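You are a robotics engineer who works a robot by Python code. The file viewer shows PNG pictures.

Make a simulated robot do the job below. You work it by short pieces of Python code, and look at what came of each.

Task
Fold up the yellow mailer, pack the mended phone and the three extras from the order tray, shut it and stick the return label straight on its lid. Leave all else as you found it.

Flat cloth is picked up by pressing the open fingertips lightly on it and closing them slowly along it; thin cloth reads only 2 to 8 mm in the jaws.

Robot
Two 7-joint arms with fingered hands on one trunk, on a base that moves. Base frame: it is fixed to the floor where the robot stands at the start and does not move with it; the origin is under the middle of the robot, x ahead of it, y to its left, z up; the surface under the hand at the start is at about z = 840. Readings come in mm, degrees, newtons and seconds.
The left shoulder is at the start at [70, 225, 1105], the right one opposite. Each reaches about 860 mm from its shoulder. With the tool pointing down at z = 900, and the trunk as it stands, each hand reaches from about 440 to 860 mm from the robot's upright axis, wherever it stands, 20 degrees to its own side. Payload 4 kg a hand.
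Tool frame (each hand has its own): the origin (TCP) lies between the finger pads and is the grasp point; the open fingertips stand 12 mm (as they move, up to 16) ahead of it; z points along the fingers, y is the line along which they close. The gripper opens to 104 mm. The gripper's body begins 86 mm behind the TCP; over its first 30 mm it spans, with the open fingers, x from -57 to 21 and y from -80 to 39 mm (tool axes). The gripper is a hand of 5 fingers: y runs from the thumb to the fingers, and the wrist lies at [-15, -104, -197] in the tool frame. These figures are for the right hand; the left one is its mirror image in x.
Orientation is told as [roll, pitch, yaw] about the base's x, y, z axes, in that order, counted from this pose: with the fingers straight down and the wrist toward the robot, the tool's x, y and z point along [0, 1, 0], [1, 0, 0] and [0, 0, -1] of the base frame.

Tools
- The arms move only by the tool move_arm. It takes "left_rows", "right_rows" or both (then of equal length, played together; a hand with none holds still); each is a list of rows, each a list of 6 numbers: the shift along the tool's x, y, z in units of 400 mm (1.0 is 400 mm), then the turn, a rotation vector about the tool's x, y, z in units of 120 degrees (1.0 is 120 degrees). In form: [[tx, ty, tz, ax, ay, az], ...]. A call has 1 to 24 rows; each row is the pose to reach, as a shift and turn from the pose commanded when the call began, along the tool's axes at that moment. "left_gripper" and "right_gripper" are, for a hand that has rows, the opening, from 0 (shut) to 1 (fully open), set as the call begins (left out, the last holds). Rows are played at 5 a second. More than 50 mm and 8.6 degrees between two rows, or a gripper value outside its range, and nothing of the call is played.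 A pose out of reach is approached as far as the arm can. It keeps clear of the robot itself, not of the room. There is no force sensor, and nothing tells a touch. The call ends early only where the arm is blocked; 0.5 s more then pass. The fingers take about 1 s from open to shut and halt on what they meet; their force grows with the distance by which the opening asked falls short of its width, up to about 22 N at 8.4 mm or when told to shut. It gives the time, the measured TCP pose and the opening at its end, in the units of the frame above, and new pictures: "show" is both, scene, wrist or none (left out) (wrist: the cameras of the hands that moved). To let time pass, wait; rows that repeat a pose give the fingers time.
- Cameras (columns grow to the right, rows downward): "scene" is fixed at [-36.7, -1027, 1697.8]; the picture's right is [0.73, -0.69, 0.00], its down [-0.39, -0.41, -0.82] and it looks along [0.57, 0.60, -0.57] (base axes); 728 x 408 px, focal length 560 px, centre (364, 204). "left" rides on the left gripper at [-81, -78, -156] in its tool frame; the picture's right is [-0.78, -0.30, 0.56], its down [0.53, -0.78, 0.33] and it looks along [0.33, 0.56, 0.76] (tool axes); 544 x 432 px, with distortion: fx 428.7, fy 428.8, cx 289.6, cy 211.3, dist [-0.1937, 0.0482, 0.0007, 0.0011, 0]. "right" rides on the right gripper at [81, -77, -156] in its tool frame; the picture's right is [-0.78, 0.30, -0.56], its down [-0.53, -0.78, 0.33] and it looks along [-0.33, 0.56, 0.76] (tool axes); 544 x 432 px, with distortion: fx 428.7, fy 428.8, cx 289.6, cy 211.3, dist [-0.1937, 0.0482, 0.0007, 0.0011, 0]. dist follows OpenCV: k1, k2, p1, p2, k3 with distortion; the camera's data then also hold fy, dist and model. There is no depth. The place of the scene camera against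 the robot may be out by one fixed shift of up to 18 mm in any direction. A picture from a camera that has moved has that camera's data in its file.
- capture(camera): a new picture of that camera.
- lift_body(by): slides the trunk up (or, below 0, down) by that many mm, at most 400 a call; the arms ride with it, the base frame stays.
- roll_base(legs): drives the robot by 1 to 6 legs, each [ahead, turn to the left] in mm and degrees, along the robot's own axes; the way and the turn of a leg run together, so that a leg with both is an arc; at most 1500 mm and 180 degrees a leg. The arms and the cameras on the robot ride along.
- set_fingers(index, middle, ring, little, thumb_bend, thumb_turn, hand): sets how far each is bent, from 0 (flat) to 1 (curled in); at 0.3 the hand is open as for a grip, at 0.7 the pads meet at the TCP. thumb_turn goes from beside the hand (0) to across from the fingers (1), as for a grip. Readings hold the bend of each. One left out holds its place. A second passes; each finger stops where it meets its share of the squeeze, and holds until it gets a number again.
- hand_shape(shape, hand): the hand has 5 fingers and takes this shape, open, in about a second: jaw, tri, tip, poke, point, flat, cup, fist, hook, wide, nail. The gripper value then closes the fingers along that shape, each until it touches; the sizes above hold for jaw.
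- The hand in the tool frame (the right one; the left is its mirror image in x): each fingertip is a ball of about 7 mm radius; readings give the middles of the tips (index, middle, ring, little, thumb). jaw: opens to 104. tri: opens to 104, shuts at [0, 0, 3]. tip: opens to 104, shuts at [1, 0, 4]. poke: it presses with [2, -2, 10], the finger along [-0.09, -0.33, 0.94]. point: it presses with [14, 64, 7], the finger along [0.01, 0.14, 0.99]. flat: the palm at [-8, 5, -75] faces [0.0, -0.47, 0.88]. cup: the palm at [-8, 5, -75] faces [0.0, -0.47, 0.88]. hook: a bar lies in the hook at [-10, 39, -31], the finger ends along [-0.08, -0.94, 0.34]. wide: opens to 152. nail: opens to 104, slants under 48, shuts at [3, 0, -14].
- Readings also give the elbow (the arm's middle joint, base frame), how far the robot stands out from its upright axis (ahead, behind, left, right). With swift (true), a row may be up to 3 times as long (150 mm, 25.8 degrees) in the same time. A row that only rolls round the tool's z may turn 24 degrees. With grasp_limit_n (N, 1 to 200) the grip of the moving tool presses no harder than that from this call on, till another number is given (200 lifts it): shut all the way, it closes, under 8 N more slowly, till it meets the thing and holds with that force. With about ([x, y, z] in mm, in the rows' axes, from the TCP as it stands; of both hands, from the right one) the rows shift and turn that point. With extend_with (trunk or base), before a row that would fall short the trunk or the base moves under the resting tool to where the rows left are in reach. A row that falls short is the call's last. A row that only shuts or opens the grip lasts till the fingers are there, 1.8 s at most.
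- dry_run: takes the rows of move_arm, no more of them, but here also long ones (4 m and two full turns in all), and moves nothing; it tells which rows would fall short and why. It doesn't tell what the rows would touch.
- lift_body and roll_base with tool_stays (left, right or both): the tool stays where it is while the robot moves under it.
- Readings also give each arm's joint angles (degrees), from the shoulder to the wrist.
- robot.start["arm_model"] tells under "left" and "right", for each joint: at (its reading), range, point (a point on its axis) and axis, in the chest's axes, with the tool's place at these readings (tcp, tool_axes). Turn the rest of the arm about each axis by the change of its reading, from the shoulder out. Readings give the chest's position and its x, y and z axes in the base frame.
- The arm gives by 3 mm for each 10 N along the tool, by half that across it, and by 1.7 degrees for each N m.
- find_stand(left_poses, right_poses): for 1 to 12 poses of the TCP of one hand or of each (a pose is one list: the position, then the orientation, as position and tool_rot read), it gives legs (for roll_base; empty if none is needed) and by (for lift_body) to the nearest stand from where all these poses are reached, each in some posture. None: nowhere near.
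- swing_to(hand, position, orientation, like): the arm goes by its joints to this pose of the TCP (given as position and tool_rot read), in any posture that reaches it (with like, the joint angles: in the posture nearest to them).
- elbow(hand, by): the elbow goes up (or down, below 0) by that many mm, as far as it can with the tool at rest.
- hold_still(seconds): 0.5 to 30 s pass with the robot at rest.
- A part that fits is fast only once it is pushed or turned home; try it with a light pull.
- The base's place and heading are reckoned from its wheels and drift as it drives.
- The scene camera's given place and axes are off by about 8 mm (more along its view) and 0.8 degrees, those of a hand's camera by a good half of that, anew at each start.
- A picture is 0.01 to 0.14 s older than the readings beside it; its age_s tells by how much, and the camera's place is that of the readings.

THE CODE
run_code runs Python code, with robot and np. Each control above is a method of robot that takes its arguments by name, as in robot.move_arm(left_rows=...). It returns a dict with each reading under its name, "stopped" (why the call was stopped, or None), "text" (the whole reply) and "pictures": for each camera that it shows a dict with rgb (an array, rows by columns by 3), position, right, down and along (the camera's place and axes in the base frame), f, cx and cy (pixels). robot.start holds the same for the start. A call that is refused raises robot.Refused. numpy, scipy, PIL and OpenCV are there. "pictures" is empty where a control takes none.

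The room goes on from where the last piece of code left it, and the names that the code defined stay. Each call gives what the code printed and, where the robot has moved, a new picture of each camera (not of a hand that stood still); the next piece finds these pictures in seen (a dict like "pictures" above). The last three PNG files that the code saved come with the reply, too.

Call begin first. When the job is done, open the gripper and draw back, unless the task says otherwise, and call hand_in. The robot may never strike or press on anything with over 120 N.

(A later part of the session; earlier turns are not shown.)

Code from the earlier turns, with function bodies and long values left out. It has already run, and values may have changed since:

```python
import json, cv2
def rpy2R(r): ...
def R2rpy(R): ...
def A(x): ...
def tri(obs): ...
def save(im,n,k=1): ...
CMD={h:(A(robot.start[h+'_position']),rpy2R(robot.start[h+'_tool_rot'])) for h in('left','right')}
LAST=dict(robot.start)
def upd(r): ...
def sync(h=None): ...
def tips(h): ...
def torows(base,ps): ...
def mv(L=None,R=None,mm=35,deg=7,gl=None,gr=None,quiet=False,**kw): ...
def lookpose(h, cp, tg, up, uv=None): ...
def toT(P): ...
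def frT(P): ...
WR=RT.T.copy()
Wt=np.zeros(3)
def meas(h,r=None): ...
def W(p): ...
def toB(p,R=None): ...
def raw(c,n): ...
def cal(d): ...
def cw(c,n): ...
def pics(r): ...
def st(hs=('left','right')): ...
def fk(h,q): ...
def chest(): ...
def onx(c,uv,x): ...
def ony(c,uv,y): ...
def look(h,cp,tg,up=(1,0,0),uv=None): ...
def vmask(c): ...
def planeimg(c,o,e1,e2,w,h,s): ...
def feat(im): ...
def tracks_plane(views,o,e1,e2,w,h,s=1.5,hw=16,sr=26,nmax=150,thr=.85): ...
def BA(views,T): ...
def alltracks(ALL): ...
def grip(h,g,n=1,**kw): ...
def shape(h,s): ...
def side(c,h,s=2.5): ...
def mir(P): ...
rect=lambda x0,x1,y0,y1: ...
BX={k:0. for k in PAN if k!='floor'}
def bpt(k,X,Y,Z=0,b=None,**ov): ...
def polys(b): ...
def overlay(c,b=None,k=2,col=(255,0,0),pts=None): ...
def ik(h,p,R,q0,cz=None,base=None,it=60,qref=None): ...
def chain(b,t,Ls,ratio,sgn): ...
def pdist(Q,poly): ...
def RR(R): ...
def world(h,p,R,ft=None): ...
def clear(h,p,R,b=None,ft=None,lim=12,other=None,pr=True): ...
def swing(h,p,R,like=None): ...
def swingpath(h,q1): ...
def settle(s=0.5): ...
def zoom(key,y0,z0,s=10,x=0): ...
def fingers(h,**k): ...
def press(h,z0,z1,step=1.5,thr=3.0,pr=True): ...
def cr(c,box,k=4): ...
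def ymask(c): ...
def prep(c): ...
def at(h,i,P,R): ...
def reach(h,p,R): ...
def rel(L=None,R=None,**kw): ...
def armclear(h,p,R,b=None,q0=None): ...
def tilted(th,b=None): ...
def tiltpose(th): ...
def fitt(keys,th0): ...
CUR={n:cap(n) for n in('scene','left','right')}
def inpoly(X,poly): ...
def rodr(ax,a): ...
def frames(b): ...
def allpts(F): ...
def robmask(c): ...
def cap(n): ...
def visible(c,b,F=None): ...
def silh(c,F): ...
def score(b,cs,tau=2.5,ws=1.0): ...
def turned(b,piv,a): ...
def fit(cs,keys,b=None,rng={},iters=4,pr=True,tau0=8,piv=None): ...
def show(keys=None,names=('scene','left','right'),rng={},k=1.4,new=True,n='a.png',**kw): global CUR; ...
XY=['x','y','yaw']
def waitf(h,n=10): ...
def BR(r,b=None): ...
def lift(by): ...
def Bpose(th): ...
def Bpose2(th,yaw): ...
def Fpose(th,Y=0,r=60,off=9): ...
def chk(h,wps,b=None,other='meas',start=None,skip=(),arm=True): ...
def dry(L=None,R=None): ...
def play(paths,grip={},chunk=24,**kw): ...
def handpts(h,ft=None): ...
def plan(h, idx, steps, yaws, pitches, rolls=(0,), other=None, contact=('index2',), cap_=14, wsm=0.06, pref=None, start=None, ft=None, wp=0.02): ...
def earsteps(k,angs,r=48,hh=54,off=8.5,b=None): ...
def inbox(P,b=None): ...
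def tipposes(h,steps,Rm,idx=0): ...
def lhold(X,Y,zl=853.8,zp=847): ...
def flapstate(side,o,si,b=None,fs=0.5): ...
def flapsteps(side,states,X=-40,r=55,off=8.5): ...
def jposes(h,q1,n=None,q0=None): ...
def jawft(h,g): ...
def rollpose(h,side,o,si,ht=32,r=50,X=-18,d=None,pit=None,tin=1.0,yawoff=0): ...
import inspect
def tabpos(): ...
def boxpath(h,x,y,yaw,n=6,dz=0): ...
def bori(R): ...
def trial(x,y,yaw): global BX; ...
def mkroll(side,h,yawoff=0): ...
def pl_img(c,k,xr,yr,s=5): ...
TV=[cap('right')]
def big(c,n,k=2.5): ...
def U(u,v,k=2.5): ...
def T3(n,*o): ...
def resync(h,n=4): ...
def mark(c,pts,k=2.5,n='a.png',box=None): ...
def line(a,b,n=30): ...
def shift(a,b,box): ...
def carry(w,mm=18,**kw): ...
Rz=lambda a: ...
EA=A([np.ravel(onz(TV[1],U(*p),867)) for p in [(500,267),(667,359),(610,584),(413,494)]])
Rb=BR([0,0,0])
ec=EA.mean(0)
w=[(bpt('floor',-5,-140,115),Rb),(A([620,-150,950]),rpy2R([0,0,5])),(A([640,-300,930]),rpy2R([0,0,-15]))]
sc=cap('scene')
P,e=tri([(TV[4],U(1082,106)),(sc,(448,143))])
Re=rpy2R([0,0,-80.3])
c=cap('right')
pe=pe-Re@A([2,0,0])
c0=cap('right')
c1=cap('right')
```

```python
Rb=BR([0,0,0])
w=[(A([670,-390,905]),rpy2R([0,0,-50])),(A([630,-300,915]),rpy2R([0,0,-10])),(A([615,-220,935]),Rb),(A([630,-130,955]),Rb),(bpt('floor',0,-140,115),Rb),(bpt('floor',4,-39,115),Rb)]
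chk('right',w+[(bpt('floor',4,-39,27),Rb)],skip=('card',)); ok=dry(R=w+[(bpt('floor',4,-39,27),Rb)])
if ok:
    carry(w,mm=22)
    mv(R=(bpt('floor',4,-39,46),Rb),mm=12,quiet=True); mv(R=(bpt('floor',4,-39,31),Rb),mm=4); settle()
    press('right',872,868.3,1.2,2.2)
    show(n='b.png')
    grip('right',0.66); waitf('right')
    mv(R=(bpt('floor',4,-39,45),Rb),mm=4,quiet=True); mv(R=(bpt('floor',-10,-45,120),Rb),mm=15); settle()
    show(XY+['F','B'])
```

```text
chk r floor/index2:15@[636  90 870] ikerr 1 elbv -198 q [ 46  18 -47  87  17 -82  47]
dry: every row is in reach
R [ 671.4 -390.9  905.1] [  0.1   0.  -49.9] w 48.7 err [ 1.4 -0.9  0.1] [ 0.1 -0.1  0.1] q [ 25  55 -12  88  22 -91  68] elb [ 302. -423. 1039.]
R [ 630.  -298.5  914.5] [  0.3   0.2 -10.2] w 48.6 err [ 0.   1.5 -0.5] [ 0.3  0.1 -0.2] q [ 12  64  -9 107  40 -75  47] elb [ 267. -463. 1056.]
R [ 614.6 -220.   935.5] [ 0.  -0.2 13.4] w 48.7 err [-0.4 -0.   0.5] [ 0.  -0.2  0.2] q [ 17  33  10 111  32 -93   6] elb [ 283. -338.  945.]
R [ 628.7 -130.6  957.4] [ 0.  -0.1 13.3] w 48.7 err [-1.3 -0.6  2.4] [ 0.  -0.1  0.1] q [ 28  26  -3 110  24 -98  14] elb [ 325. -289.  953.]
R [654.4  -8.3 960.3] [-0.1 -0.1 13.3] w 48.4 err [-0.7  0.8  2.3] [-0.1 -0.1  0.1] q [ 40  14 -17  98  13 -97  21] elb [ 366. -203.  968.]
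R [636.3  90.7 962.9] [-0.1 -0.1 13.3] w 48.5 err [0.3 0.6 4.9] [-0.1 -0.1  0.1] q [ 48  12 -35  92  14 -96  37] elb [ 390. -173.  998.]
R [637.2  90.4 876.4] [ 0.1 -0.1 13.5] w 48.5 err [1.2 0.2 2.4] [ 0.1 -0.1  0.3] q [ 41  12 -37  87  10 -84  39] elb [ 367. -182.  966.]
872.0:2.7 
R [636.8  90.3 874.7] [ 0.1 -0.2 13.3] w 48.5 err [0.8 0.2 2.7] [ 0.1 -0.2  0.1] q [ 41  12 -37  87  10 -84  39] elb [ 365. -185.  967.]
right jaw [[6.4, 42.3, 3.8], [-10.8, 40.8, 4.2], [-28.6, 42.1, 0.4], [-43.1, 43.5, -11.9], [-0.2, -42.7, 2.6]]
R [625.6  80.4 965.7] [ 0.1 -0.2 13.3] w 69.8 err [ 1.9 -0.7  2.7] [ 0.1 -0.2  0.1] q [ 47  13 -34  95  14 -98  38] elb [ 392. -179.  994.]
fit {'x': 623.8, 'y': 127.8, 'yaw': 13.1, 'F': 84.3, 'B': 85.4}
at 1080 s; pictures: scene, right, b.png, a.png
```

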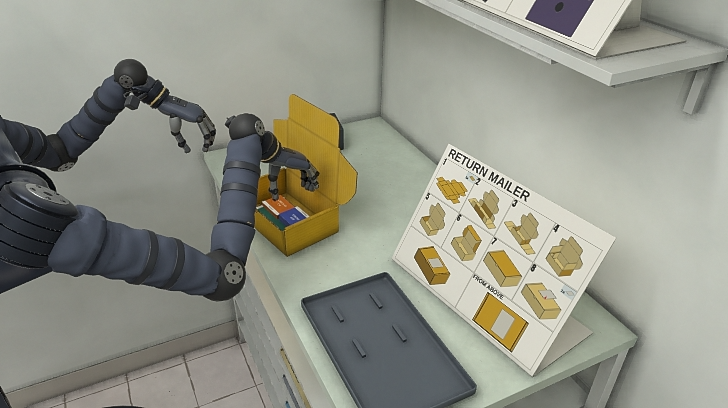

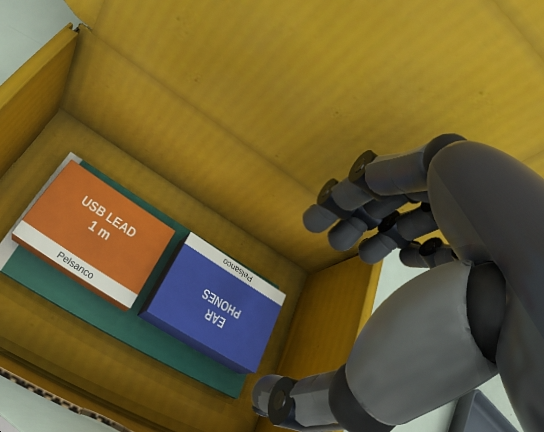

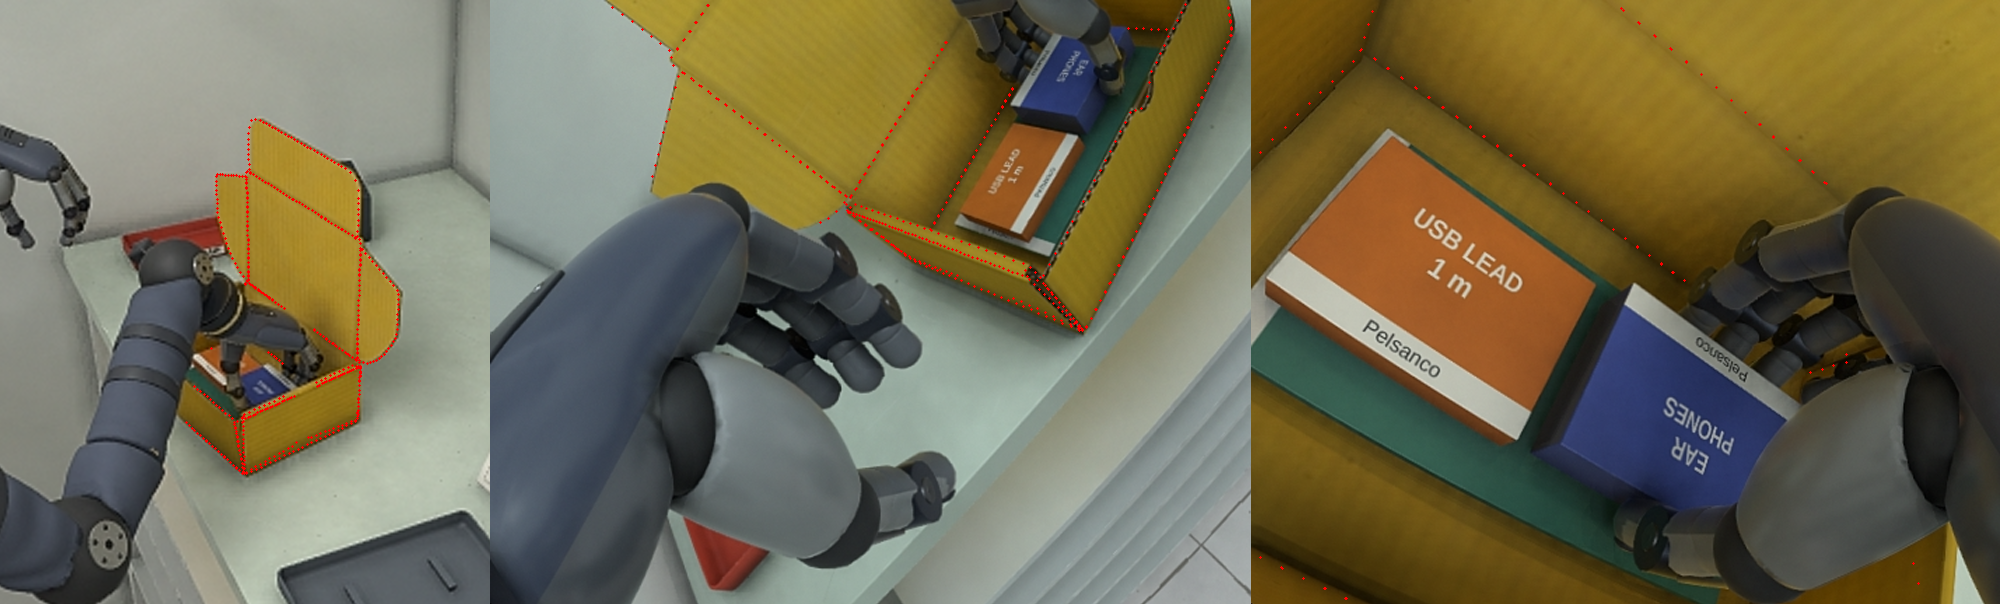

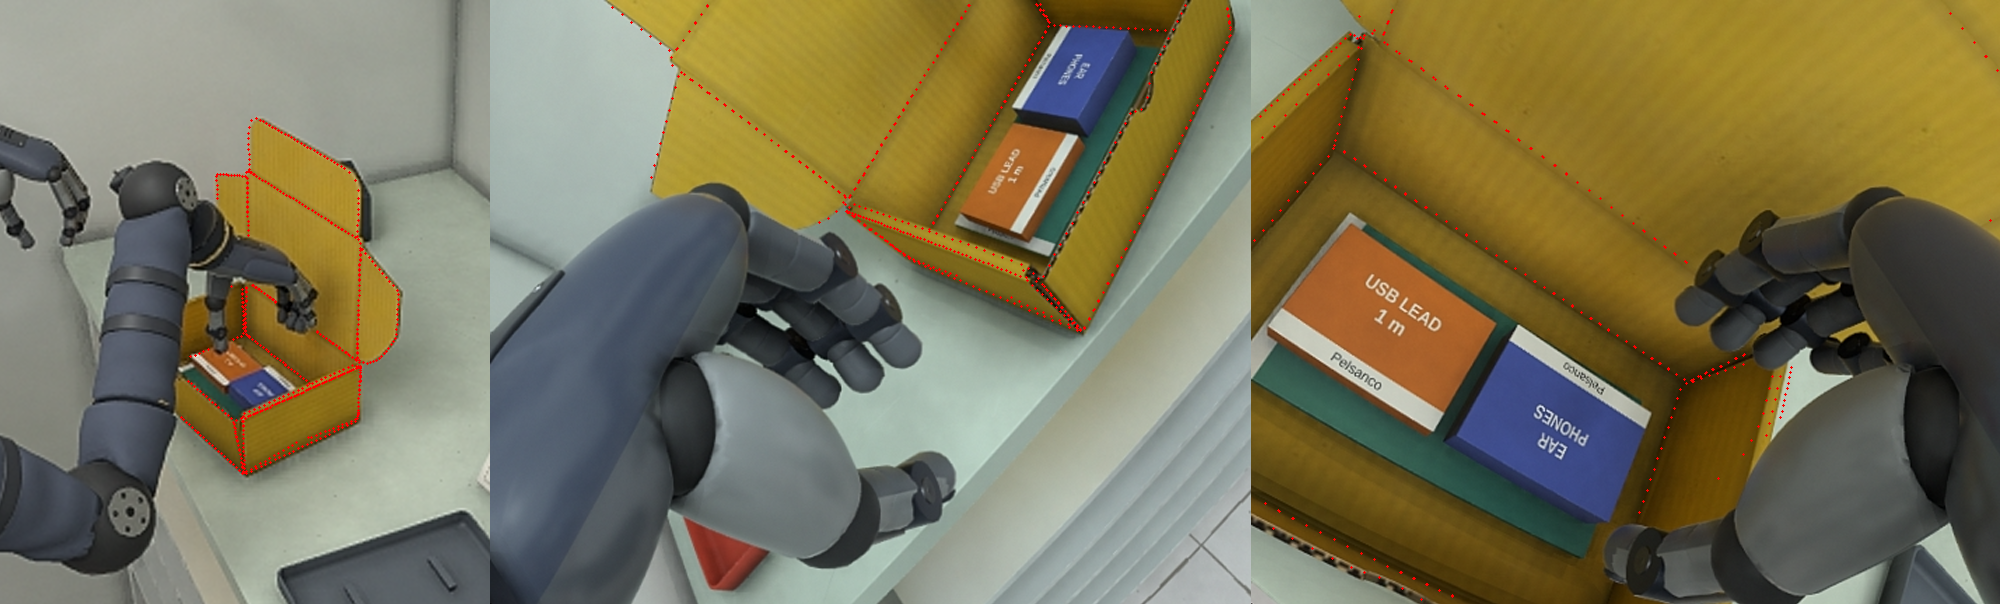

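```python
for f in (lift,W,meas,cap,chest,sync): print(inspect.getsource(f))
print({k:v for k,v in LAST.items() if not k.startswith(('left_','right_','text'))})
mv(R=[(bpt('floor',-60,-60,135),Rb),(A([500,-110,1000]),rpy2R([0,-5,15]))],gr=0.3,grasp_limit_n=200)
mv(L=(A([430,310,1020]),rpy2R([0,-5,0])),mm=15,deg=5); settle()
print({k:v for k,v in LAST.items() if not k.startswith(('left_','right_','text'))})
show(XY+['F','B','lid','tuck','wL','wR','oL','oR'])
```

```text
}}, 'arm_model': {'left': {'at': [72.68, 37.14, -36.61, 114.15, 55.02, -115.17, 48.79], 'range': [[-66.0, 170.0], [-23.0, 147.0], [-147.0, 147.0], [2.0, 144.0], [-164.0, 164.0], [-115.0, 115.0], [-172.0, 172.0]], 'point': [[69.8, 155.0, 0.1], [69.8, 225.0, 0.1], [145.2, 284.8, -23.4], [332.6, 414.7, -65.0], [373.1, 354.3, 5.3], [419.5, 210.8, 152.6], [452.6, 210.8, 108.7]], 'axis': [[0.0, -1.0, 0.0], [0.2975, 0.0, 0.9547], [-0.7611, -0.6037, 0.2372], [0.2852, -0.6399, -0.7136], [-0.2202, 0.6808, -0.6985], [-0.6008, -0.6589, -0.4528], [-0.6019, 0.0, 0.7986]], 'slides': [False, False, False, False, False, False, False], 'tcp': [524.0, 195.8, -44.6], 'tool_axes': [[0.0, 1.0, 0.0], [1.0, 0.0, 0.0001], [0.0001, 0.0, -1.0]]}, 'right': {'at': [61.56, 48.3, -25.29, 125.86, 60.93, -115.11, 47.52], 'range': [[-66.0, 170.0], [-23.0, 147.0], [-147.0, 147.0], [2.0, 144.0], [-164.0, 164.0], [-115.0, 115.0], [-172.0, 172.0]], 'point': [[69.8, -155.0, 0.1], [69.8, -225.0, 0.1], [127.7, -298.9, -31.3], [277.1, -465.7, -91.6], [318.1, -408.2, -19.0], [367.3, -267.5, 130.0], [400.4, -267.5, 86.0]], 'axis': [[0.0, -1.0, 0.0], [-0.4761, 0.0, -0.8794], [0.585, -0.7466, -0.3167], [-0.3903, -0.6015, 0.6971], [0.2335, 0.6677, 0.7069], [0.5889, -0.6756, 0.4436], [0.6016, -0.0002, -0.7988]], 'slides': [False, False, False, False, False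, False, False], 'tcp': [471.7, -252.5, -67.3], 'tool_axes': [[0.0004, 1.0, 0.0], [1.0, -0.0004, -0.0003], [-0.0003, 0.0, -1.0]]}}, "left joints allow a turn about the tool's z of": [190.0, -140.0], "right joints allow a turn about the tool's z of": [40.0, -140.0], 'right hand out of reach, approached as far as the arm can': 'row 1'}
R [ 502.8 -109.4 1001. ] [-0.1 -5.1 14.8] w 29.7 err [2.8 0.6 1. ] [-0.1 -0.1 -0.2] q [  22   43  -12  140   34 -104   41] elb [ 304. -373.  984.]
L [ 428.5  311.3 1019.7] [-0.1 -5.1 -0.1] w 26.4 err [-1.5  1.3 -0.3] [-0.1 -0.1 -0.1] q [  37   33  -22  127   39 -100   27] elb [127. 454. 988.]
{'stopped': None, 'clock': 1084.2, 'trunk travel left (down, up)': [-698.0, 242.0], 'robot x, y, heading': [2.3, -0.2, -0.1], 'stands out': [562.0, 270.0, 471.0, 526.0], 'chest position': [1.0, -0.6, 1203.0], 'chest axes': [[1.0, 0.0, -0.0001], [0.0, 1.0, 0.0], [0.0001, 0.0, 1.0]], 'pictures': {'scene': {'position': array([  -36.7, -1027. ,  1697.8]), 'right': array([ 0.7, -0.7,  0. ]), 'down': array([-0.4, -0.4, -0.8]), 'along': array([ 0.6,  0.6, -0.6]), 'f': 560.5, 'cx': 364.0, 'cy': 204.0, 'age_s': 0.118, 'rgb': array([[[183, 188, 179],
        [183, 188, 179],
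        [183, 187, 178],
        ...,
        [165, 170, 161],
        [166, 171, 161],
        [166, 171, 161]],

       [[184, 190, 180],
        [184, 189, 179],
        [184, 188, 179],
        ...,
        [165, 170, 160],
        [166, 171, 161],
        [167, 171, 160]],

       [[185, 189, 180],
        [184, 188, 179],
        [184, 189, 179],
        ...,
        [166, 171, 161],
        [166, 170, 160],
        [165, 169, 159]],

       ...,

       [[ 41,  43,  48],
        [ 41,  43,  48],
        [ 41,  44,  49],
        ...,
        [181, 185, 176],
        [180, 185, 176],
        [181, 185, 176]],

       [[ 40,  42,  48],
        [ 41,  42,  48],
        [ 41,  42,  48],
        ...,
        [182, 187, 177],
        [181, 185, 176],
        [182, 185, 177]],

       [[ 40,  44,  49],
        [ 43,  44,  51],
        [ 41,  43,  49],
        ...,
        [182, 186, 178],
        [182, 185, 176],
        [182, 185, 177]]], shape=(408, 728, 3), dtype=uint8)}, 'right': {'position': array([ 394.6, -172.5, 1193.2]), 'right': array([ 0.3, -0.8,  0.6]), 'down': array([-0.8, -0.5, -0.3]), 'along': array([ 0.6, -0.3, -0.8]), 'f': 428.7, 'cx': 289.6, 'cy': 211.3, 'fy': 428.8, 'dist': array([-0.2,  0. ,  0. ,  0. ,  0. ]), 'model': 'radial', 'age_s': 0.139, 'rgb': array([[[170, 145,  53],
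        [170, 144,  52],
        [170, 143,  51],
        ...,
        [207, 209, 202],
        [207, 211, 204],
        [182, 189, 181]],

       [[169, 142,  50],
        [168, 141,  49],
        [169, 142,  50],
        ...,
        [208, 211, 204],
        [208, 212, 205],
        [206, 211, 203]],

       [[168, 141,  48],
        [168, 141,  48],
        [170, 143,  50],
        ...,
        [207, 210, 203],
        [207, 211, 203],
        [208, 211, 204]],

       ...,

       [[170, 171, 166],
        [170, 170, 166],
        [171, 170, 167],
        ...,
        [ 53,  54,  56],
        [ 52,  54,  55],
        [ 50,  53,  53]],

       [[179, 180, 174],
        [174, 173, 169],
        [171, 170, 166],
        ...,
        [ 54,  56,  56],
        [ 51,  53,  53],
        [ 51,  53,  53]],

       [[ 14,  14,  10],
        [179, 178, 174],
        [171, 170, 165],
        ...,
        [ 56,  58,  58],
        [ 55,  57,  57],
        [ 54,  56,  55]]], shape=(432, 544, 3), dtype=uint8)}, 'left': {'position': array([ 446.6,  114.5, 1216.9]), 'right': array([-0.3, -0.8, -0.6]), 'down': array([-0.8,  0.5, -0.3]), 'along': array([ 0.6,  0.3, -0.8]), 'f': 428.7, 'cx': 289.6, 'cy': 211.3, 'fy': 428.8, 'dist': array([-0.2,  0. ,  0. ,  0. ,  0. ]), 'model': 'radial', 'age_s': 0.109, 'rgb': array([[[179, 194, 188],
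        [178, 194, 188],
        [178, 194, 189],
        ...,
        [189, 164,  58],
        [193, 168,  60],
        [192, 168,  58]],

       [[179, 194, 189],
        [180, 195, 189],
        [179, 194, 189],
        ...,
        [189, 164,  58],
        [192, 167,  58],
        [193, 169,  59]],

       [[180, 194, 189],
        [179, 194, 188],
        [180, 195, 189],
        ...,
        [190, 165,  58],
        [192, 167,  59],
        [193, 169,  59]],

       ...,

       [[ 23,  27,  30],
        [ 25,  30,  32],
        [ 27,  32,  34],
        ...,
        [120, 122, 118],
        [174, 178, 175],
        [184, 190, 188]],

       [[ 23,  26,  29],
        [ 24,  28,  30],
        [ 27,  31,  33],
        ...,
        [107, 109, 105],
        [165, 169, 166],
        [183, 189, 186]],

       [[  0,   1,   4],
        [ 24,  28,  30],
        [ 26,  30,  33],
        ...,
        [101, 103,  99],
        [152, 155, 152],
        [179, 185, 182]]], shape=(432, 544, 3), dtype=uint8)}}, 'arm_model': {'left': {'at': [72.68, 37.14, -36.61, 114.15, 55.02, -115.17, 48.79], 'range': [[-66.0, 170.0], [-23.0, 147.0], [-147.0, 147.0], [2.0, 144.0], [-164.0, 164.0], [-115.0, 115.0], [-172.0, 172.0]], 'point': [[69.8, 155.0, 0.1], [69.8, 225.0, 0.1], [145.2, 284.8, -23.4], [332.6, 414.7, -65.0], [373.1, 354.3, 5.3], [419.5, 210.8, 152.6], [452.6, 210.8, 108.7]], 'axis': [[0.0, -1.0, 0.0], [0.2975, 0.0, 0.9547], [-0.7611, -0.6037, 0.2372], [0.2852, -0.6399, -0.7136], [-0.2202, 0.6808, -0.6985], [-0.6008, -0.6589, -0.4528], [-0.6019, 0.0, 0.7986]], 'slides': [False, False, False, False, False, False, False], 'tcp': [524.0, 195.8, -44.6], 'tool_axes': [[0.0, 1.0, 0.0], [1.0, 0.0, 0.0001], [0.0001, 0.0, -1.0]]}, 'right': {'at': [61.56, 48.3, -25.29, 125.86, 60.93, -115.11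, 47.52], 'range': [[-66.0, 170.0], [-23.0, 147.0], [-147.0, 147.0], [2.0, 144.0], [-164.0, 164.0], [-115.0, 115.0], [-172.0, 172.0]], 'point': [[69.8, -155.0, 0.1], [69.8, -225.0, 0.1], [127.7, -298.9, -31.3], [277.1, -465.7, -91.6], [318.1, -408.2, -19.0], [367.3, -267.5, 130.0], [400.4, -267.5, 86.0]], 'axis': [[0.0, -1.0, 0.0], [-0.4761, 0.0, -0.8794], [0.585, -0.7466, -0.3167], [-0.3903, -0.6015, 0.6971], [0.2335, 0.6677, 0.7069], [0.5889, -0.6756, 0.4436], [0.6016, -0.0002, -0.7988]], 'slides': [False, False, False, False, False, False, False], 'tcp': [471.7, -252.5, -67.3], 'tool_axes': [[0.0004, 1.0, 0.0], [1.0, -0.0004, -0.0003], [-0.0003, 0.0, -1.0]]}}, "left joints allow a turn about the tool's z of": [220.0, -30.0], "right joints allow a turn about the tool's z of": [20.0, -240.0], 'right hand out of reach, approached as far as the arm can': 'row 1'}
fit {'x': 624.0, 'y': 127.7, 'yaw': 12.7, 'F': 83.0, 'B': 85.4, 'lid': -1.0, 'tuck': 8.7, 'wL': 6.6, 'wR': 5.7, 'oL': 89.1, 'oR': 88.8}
at 1084 s; pictures: scene, right, left, a.png
```

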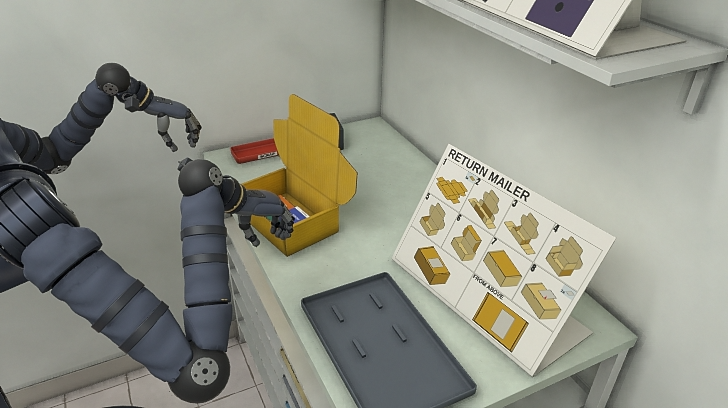

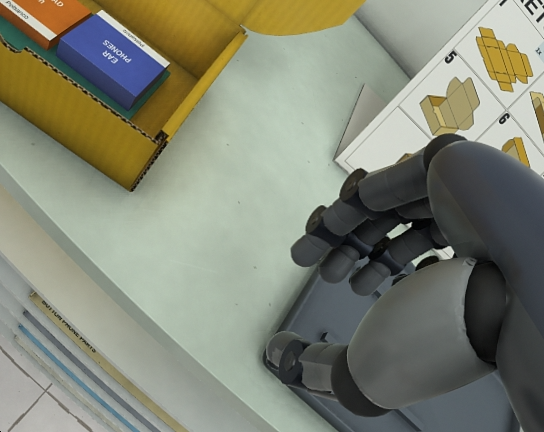

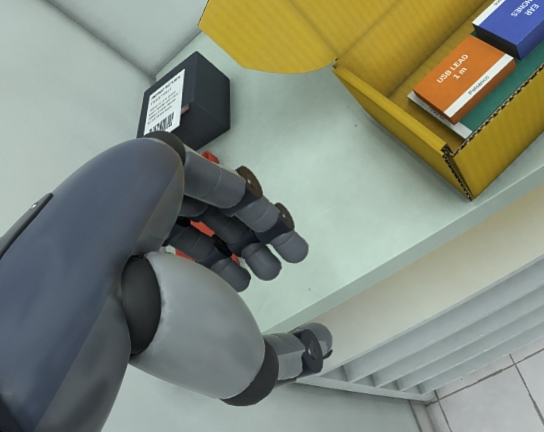

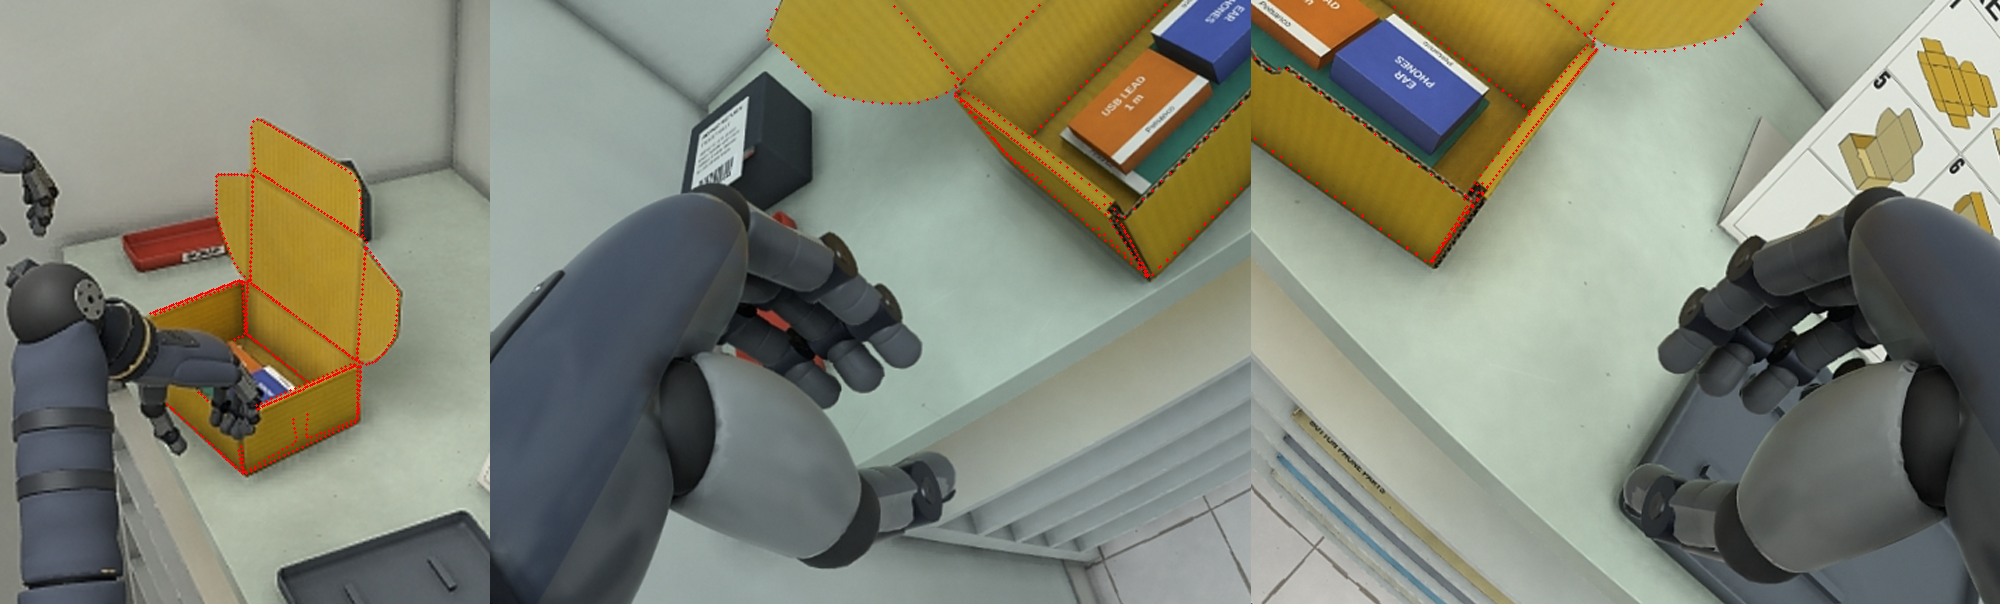

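```python
for k in ('pictures','arm_model'): 
    if k in LAST and k=='pictures': LAST.pop(k)
BX.update(x=623.6,y=127.5,yaw=13.0,F=84.5,B=85.3,lid=1.0,tuck=1.0,wL=1.0,wR=1.0,oL=89,oR=88.5)
r=robot.roll_base(legs=[[0,-17],[60,0]]); upd(r); print(r['stopped'],r['robot x, y, heading'],r['stands out'])
settle(); sync('left'); sync('right'); st()
Bknown=dict(BX)
```

```text
None [58.3, -18.4, -17.6] [561.0, 270.0, 471.0, 525.0]
L [ 561.9  167.8 1019.4] [  0.   -5.1 -17.6] w 26.4 err [0. 0. 0.] [0. 0. 0.] q [  37   33  -22  127   39 -100   27] elb [314. 393. 989.]
R [ 506.4 -255.8 1000.9] [ 0.3 -5.  -2.7] w 29.7 err [0. 0. 0.] [0. 0. 0.] q [  22   43  -11  140   34 -104   41] elb [ 234. -449.  986.]
at 1087 s; pictures: scene, right, left
```

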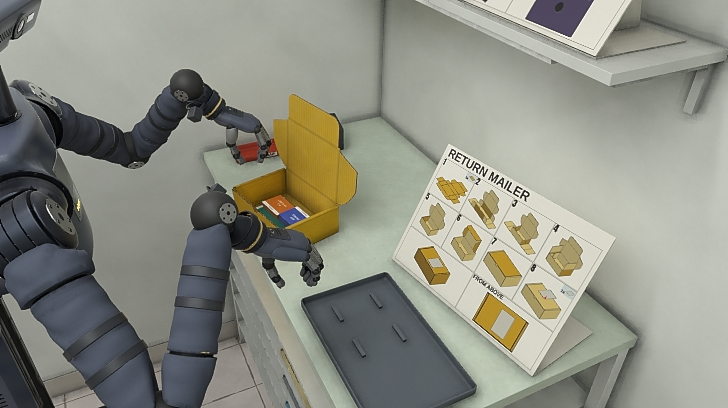

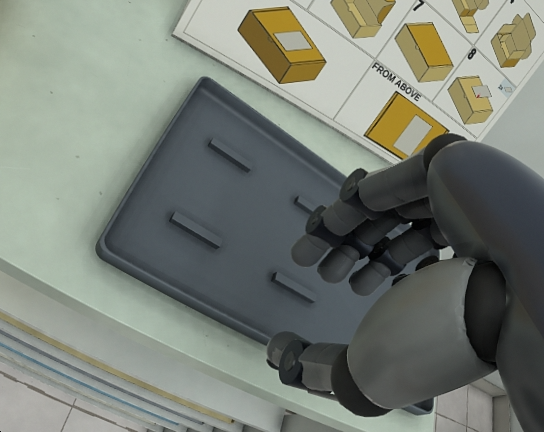

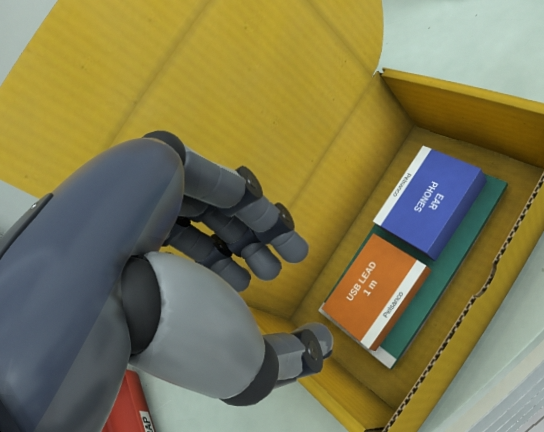

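```python
cs=[cap('left')]
mv(L=(A([480,300,1010]),rpy2R([0,-10,-10])),R=(A([560,-70,1000]),rpy2R([0,-10,20])),mm=20,deg=5); settle(); settle()
cs+=[cap('left'),cap('right')]
mv(L=(A([520,260,985]),rpy2R([0,-15,-5])),R=(A([560,10,985]),rpy2R([0,-15,15])),mm=20,deg=5); settle(); settle()
cs+=[cap('left'),cap('right')]
for c in cs: fit([c],XY)
f=fit(cs,XY); print(Bknown['x'],Bknown['y'],Bknown['yaw']); fit([cap('scene')],XY)
```

```text
L [ 478.7  299.4 1009. ] [-0.2 -9.9 -9.9] w 26.4 err [-1.3 -0.6 -1. ] [-0.2  0.1  0.1] q [  0  48  17 142  51 -88  21] elb [150. 474. 983.]
R [558.3 -69.5 998.9] [ 0.2 -9.9 19.9] w 29.7 err [-1.7  0.5 -1.1] [ 0.2  0.2 -0.1] q [ 38  22 -38 127  24 -96  33] elb [ 331. -342.  973.]
L [518.7 258.8 984. ] [  0.1 -14.9  -5.3] w 26.4 err [-1.3 -1.2 -1. ] [ 0.1  0.1 -0.3] q [  6  41  -1 141  30 -85  28] elb [179. 442. 961.]
R [560.3  10.7 984.1] [ -0.1 -15.1  15.3] w 29.7 err [ 0.3  0.7 -0.9] [-0.1 -0.1  0.3] q [ 40  12 -51 122   6 -96  43] elb [ 346. -282.  960.]
fit {'x': 622.0, 'y': 123.8, 'yaw': 12.1}
fit {'x': 621.6, 'y': 122.3, 'yaw': 11.8}
fit {'x': 623.7, 'y': 121.7, 'yaw': 12.9}
fit {'x': 624.8, 'y': 121.1, 'yaw': 12.9}
fit {'x': 622.4, 'y': 122.2, 'yaw': 12.9}
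fit {'x': 623.7, 'y': 122.4, 'yaw': 12.6}
623.6 127.5 13.0
fit {'x': 622.5, 'y': 127.2, 'yaw': 14.0}
at 1094 s; pictures: scene, right, left
```

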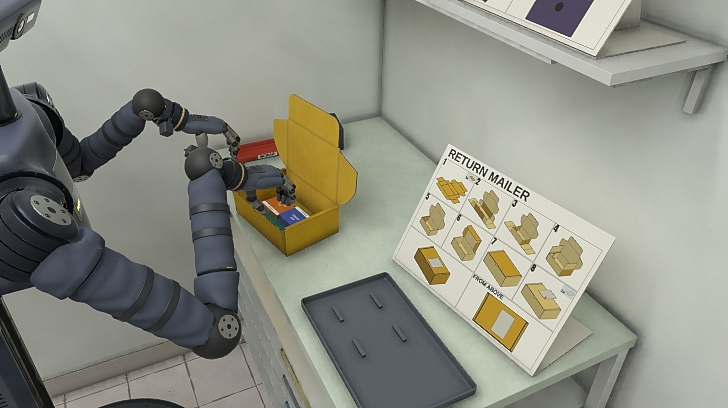

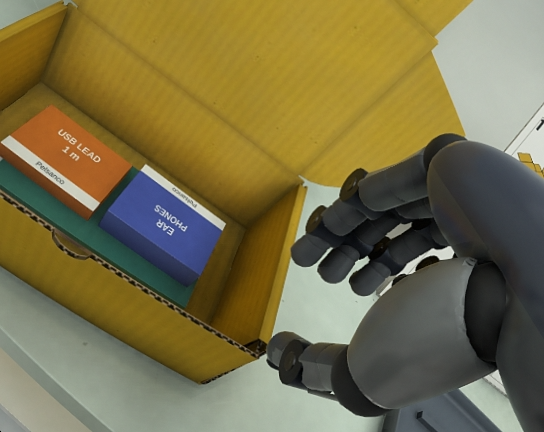

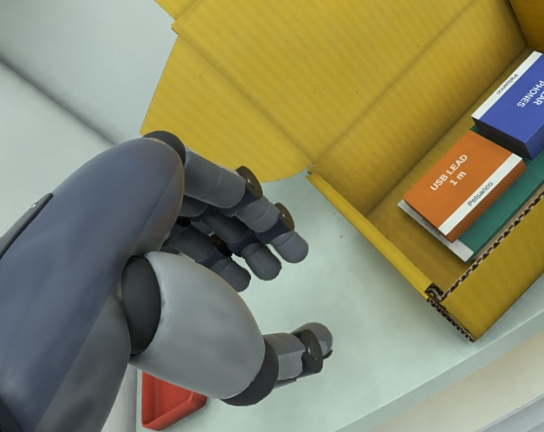

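```python
Rc=Rz(0.52); cc=A([61.,0,0])
WR=Rc@WR; Wt=Rc@(Wt-cc)+cc+A([1.3,0,0])
sync('left'); sync('right'); resync('left'); resync('right')
show(XY+['F','B'])
fit([CUR['left'],CUR['right']],XY)
for X in (-10,):
    Rm=BR([0,-3,90]); g0=bpt('floor',X,-112.5,52)
    w=[(bpt('floor',-40,-112.5,135),BR([0,-8,55])),(g0+A([0,0,55]),Rm),(g0,Rm)]
    chk('right',w); dry(R=w)
```

```text
resync left [-0.2  0.1 -0.9] [0.5 0.7 0.2] [0. 0. 0.]
resync right [-0.7 -0.2  0.6] [0.6 0.9 0.4] [ 0.  -0.1  0. ]
fit {'x': 623.0, 'y': 125.3, 'yaw': 13.6, 'F': 85.7, 'B': 85.4}
fit {'x': 623.3, 'y': 125.2, 'yaw': 13.4}
chk r oR/thumb2:10@[640  14 922] | sR/thumb2:10@[640  14 922] | iR/index2:12@[640  14 895] | eFR/thumb2:12@[640  14 909] ikerr 0 elbv -260 q [ 60   9 -50  59  83 -84 -67]
dry: every row is in reach
at 1104 s; pictures: scene, a.png
```

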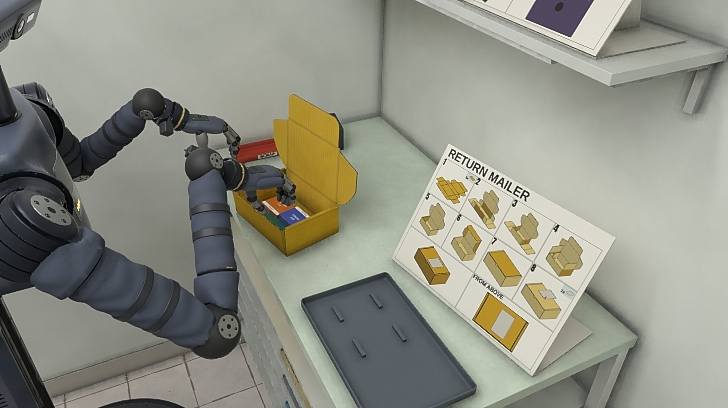

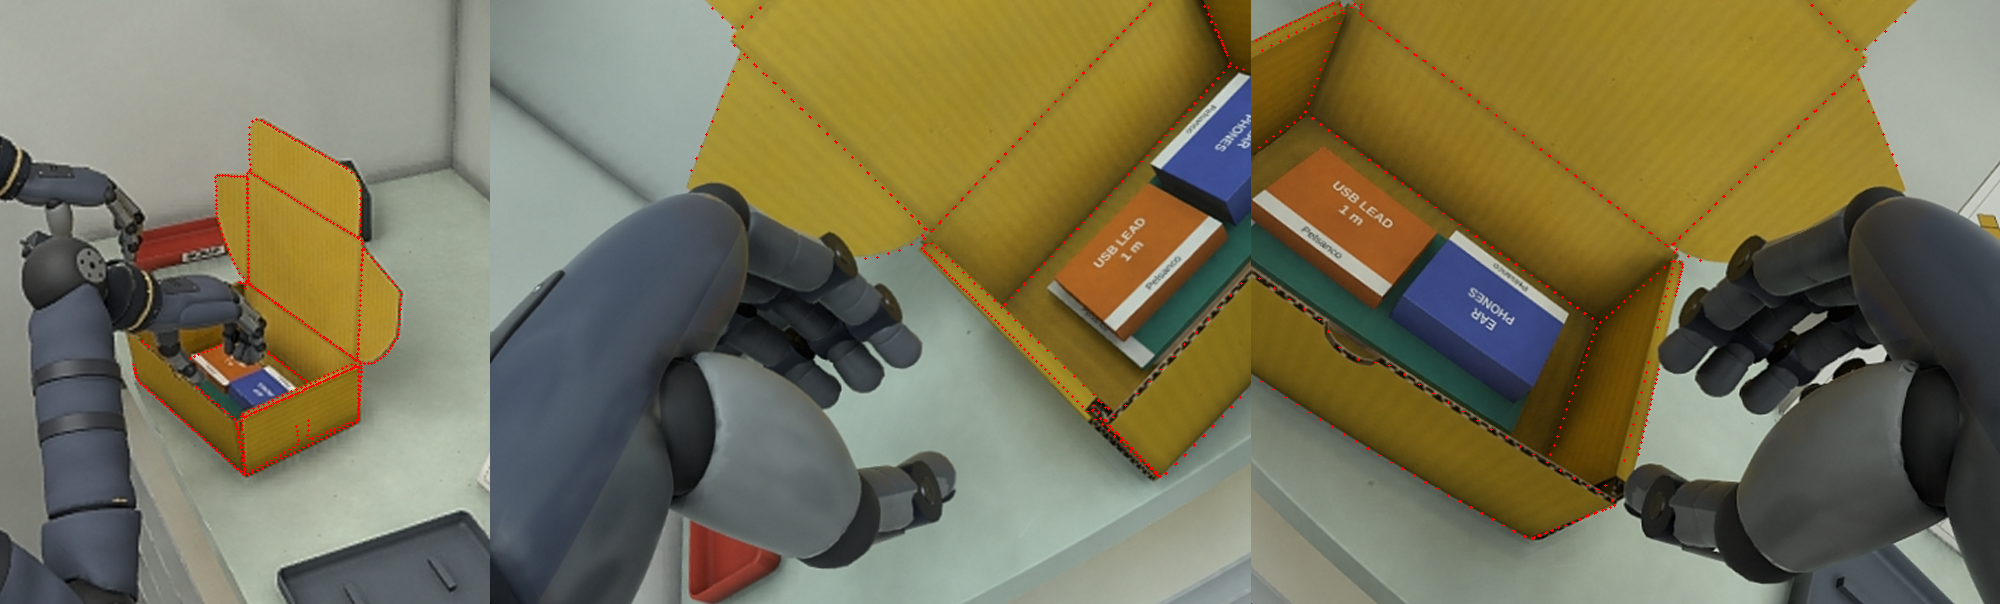

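```python
BX.update(x=623.3,y=125.8,yaw=13.3)
mv(L=(A([490,320,1010]),rpy2R([0,-10,-10])),mm=20,deg=5,quiet=True)
Rm=BR([0,-3,90]); g0=bpt('floor',-10,-113.5,52)
w=[(bpt('floor',-40,-112.5,135),BR([0,-8,55])),(g0+A([0,0,55]),Rm),(g0,Rm)]
mv(R=w,mm=20,gr=0.26); settle()
grip('right',0.0); waitf('right')
w=boxpath('right',610,28,-1); print(dry(R=w))
mv(R=w,mm=6,deg=2); settle()
grip('right',0.26); waitf('right')
p,R=CMD['right']; mv(R=[(p+A([0,0,55]),R),(A([560,-130,1000]),rpy2R([0,-15,30]))],mm=20); settle()
mv(L=(A([520,170,1000]),rpy2R([0,-20,-15])),mm=20); settle()
BX.update(x=610,y=28,yaw=0)
show(XY+['F','B','lid','oL','oR'],rng={'x':(595,630),'y':(10,50),'yaw':(-6,8)})
```

```text
R [638.6  13.  895.6] [  0.4  -2.8 103. ] w 25.7 err [-1.1 -0.   0.6] [-0.3  0.3 -0.3] q [ 59   9 -49  59  82 -84 -66] elb [ 421. -263. 1046.]
right jaw [[4.4, 8.7, 3.6], [-11.4, 9.3, 2.3], [-26.7, 8.3, 1.2], [-42.7, 7.4, -11.3], [-0.1, -10.5, 2.5]]
dry: every row is in reach
True
R [597.5 -85.2 894.6] [ 0.3 -2.9 89. ] w 3.6 err [-0.5  0.1 -0.4] [-0.1  0.3  0. ] q [ 48  28 -44  86  82 -80 -50] elb [ 360. -368. 1015.]
right jaw [[6.6, 20.4, 4.1], [-11.7, 19.9, 4.0], [-27.6, 21.0, 0.3], [-42.3, 23.0, -12.3], [0.1, -21.6, 2.6]]
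R [ 559.9 -130.3 1000. ] [  0.4 -15.1  29.6] w 26.7 err [-0.1 -0.3  0. ] [ 0.4  0.1 -0.3] q [ 33  42 -31 130  41 -76  25] elb [ 288. -437.  998.]
L [ 519.8  170.8 1000.5] [ -0.1 -20.  -14.5] w 26.4 err [-0.2  0.8  0.5] [-0.1  0.   0.5] q [ 15  35 -16 143  23 -85  28] elb [218. 408. 945.]
fit {'x': 623.4, 'y': 26.3, 'yaw': -7.9, 'F': 85.1, 'B': 87.5, 'lid': -2.5, 'oL': 88.6, 'oR': 88.5}
at 1126 s; pictures: scene, right, left, a.png
```

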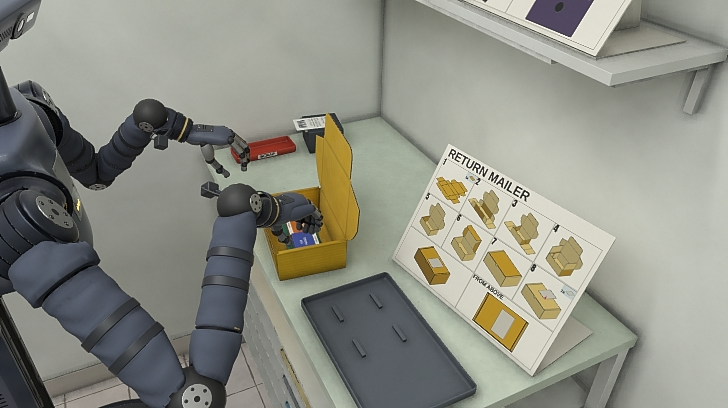

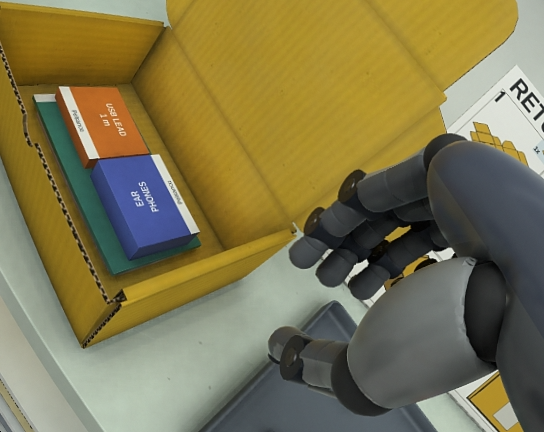

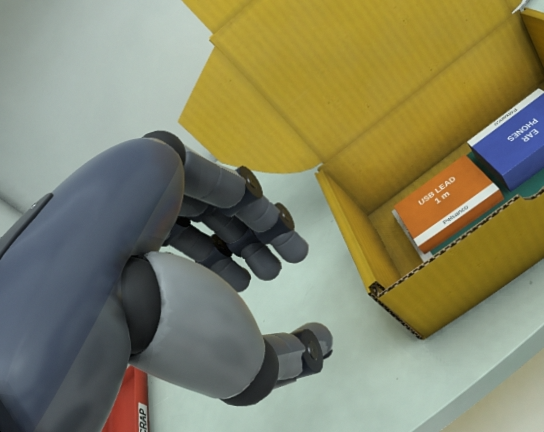

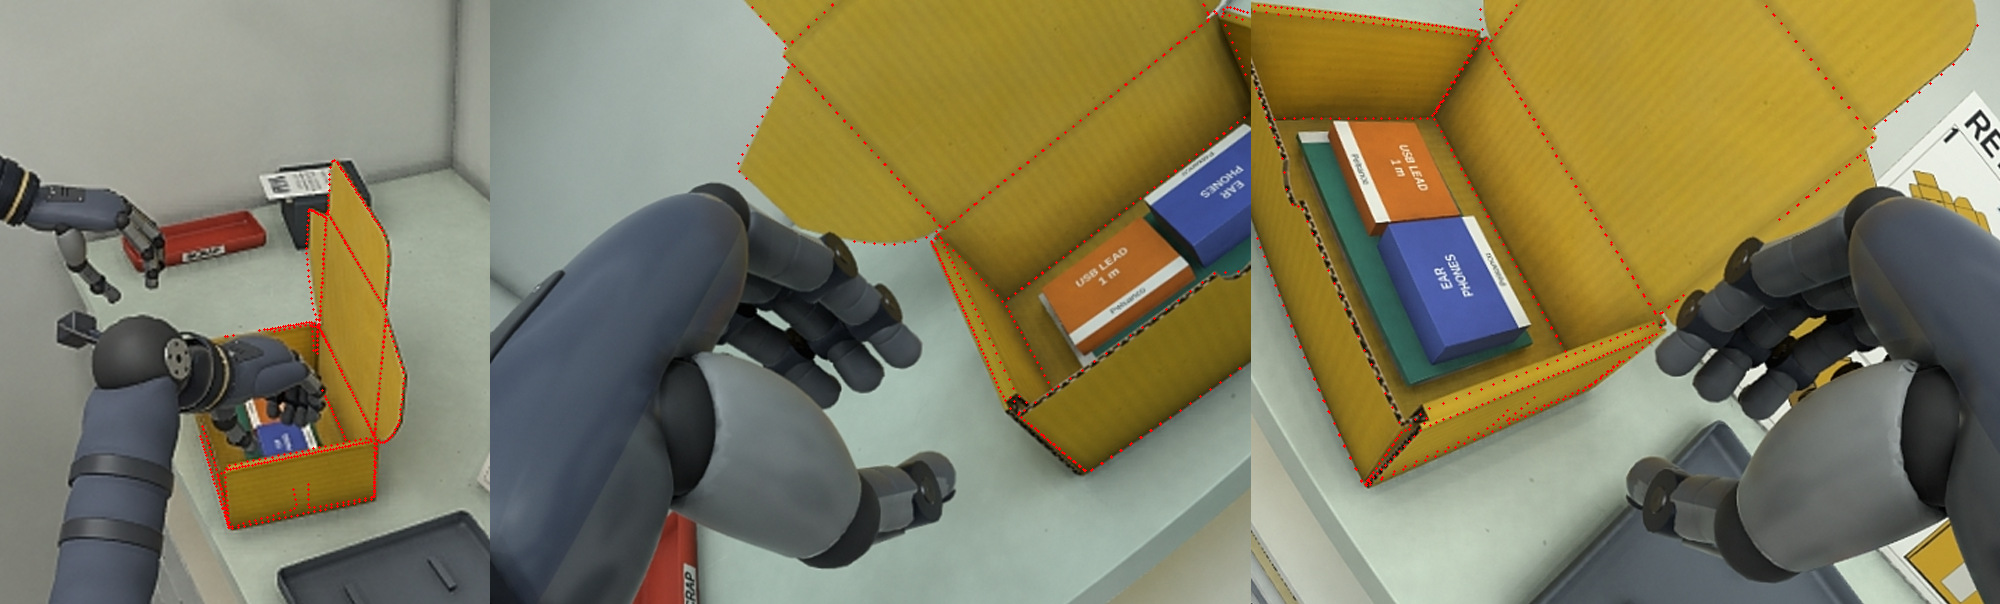

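```python
Xb=BR([0,0,0])@A([0,1,0]); Yb=BR([0,0,0])@A([1,0,0])
show(XY+['B','lid','tuck','wL','wR'],new=False)
def tuckpose(h,al,lead,r=45,Y=10,lid=None,yaw=0,b=None):
    b=dict(b or BX,tuck=al); 
    if lid is not None: b['lid']=lid
    pit=-(b['B']-90+b['lid']+al)-lead; Rm=BR([0,pit,yaw])
    return at(h,[0,0,3],bpt('tuck',303+r,Y,0,b=b),Rm),b
TS=[(0,15),(8,22),(20,22),(32,20),(45,16),(58,12),(70,8),(80,4),(90,0),(98,-3)]
TP=[tuckpose('left',a+ (BX['tuck'] if a==0 else 0),l) for a,l in TS]
q=LAST['left_joint angles']
for (ps,b) in TP:
    q,e,el=ik('left',*ps,q); print(q.round(),round(e),el.round(),np.round(R2rpy(ps[1])),end=' '); clear('left',*ps,b=b,ft=jawft('left',0.02),other=CMD['right'],lim=15)
a0=TP[0][0]
wl=[(A([570,110,1130]),a0[1]),(a0[0]+A([-30,10,75]),a0[1]),(a0[0]+A([0,0,50]),a0[1]),a0]
chk('left',wl); dry(L=wl+[t[0] for t in TP[1:]])
```

```text
fit {'x': 623.4, 'y': 26.3, 'yaw': -7.9, 'B': 90.6, 'lid': -6.5, 'tuck': -0.5, 'wL': -3.6, 'wR': -0.6}
[ 66.   2. -34.  85.  18. -98.  30.] 0 [ 438.  227. 1085.] [ 0. -9. -8.]    l [ 720.    23.  1115.9] tuck/little2:-3
[ 58.   7. -38. 100.   9. -88.  34.] 1 [ 416.  254. 1042.] [  0. -24.  -8.]    l [ 712.7   24.  1115.9] tuck/little2:-6
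[ 51.  11. -41. 108.  -1. -80.  39.] 0 [ 392.  274. 1010.] [  0. -36.  -8.]    l [ 702.9   25.4 1114.3] tuck/little2:-6
[ 45.  13. -43. 113. -12. -71.  44.] 0 [368. 289. 984.] [  0. -46.  -8.]    l [ 693.8   26.6 1110.7] tuck/little2:-5
[ 38.  15. -45. 115. -24. -62.  50.] 0 [341. 299. 961.] [  0. -55.  -8.]    l [ 685.    27.8 1104.8] tuck/little2:-4
[ 32.  16. -45. 115. -39. -52.  58.] 0 [311. 303. 939.] [  0. -64.  -8.]    l [ 677.7   28.8 1097.2] tuck/little2:-2
[ 26.  15. -44. 112. -57. -43.  69.] 0 [283. 298. 921.] [  0. -72.  -8.]    l [ 672.6   29.5 1088.8] tuck/little2:-1
[ 22.  14. -43. 109. -73. -38.  82.] 0 [265. 290. 910.] [  0. -78.  -8.]    l [ 669.7   29.9 1081.2] tuck/thumb2:-0
[ 21.  13. -43. 104. -92. -38.  99.] 0 [257. 288. 905.] [  0. -84.  -8.]    l [ 668.2   30.1 1073.1] tuck/index2:-0
[  22.   14.  -46.   99. -103.  -42.  111.] 0 [262. 293. 909.] [ -0. -89.  -8.]    l [ 668.    30.2 1066.6] tuck/index2:-0
chk l tuck/middle2:9@[ 720   23 1141] ikerr 0 elbv 400 q [ 72  10 -46  85  30 -93  39]
dry: every row is in reach
at 1126 s; pictures: scene, a.png
```

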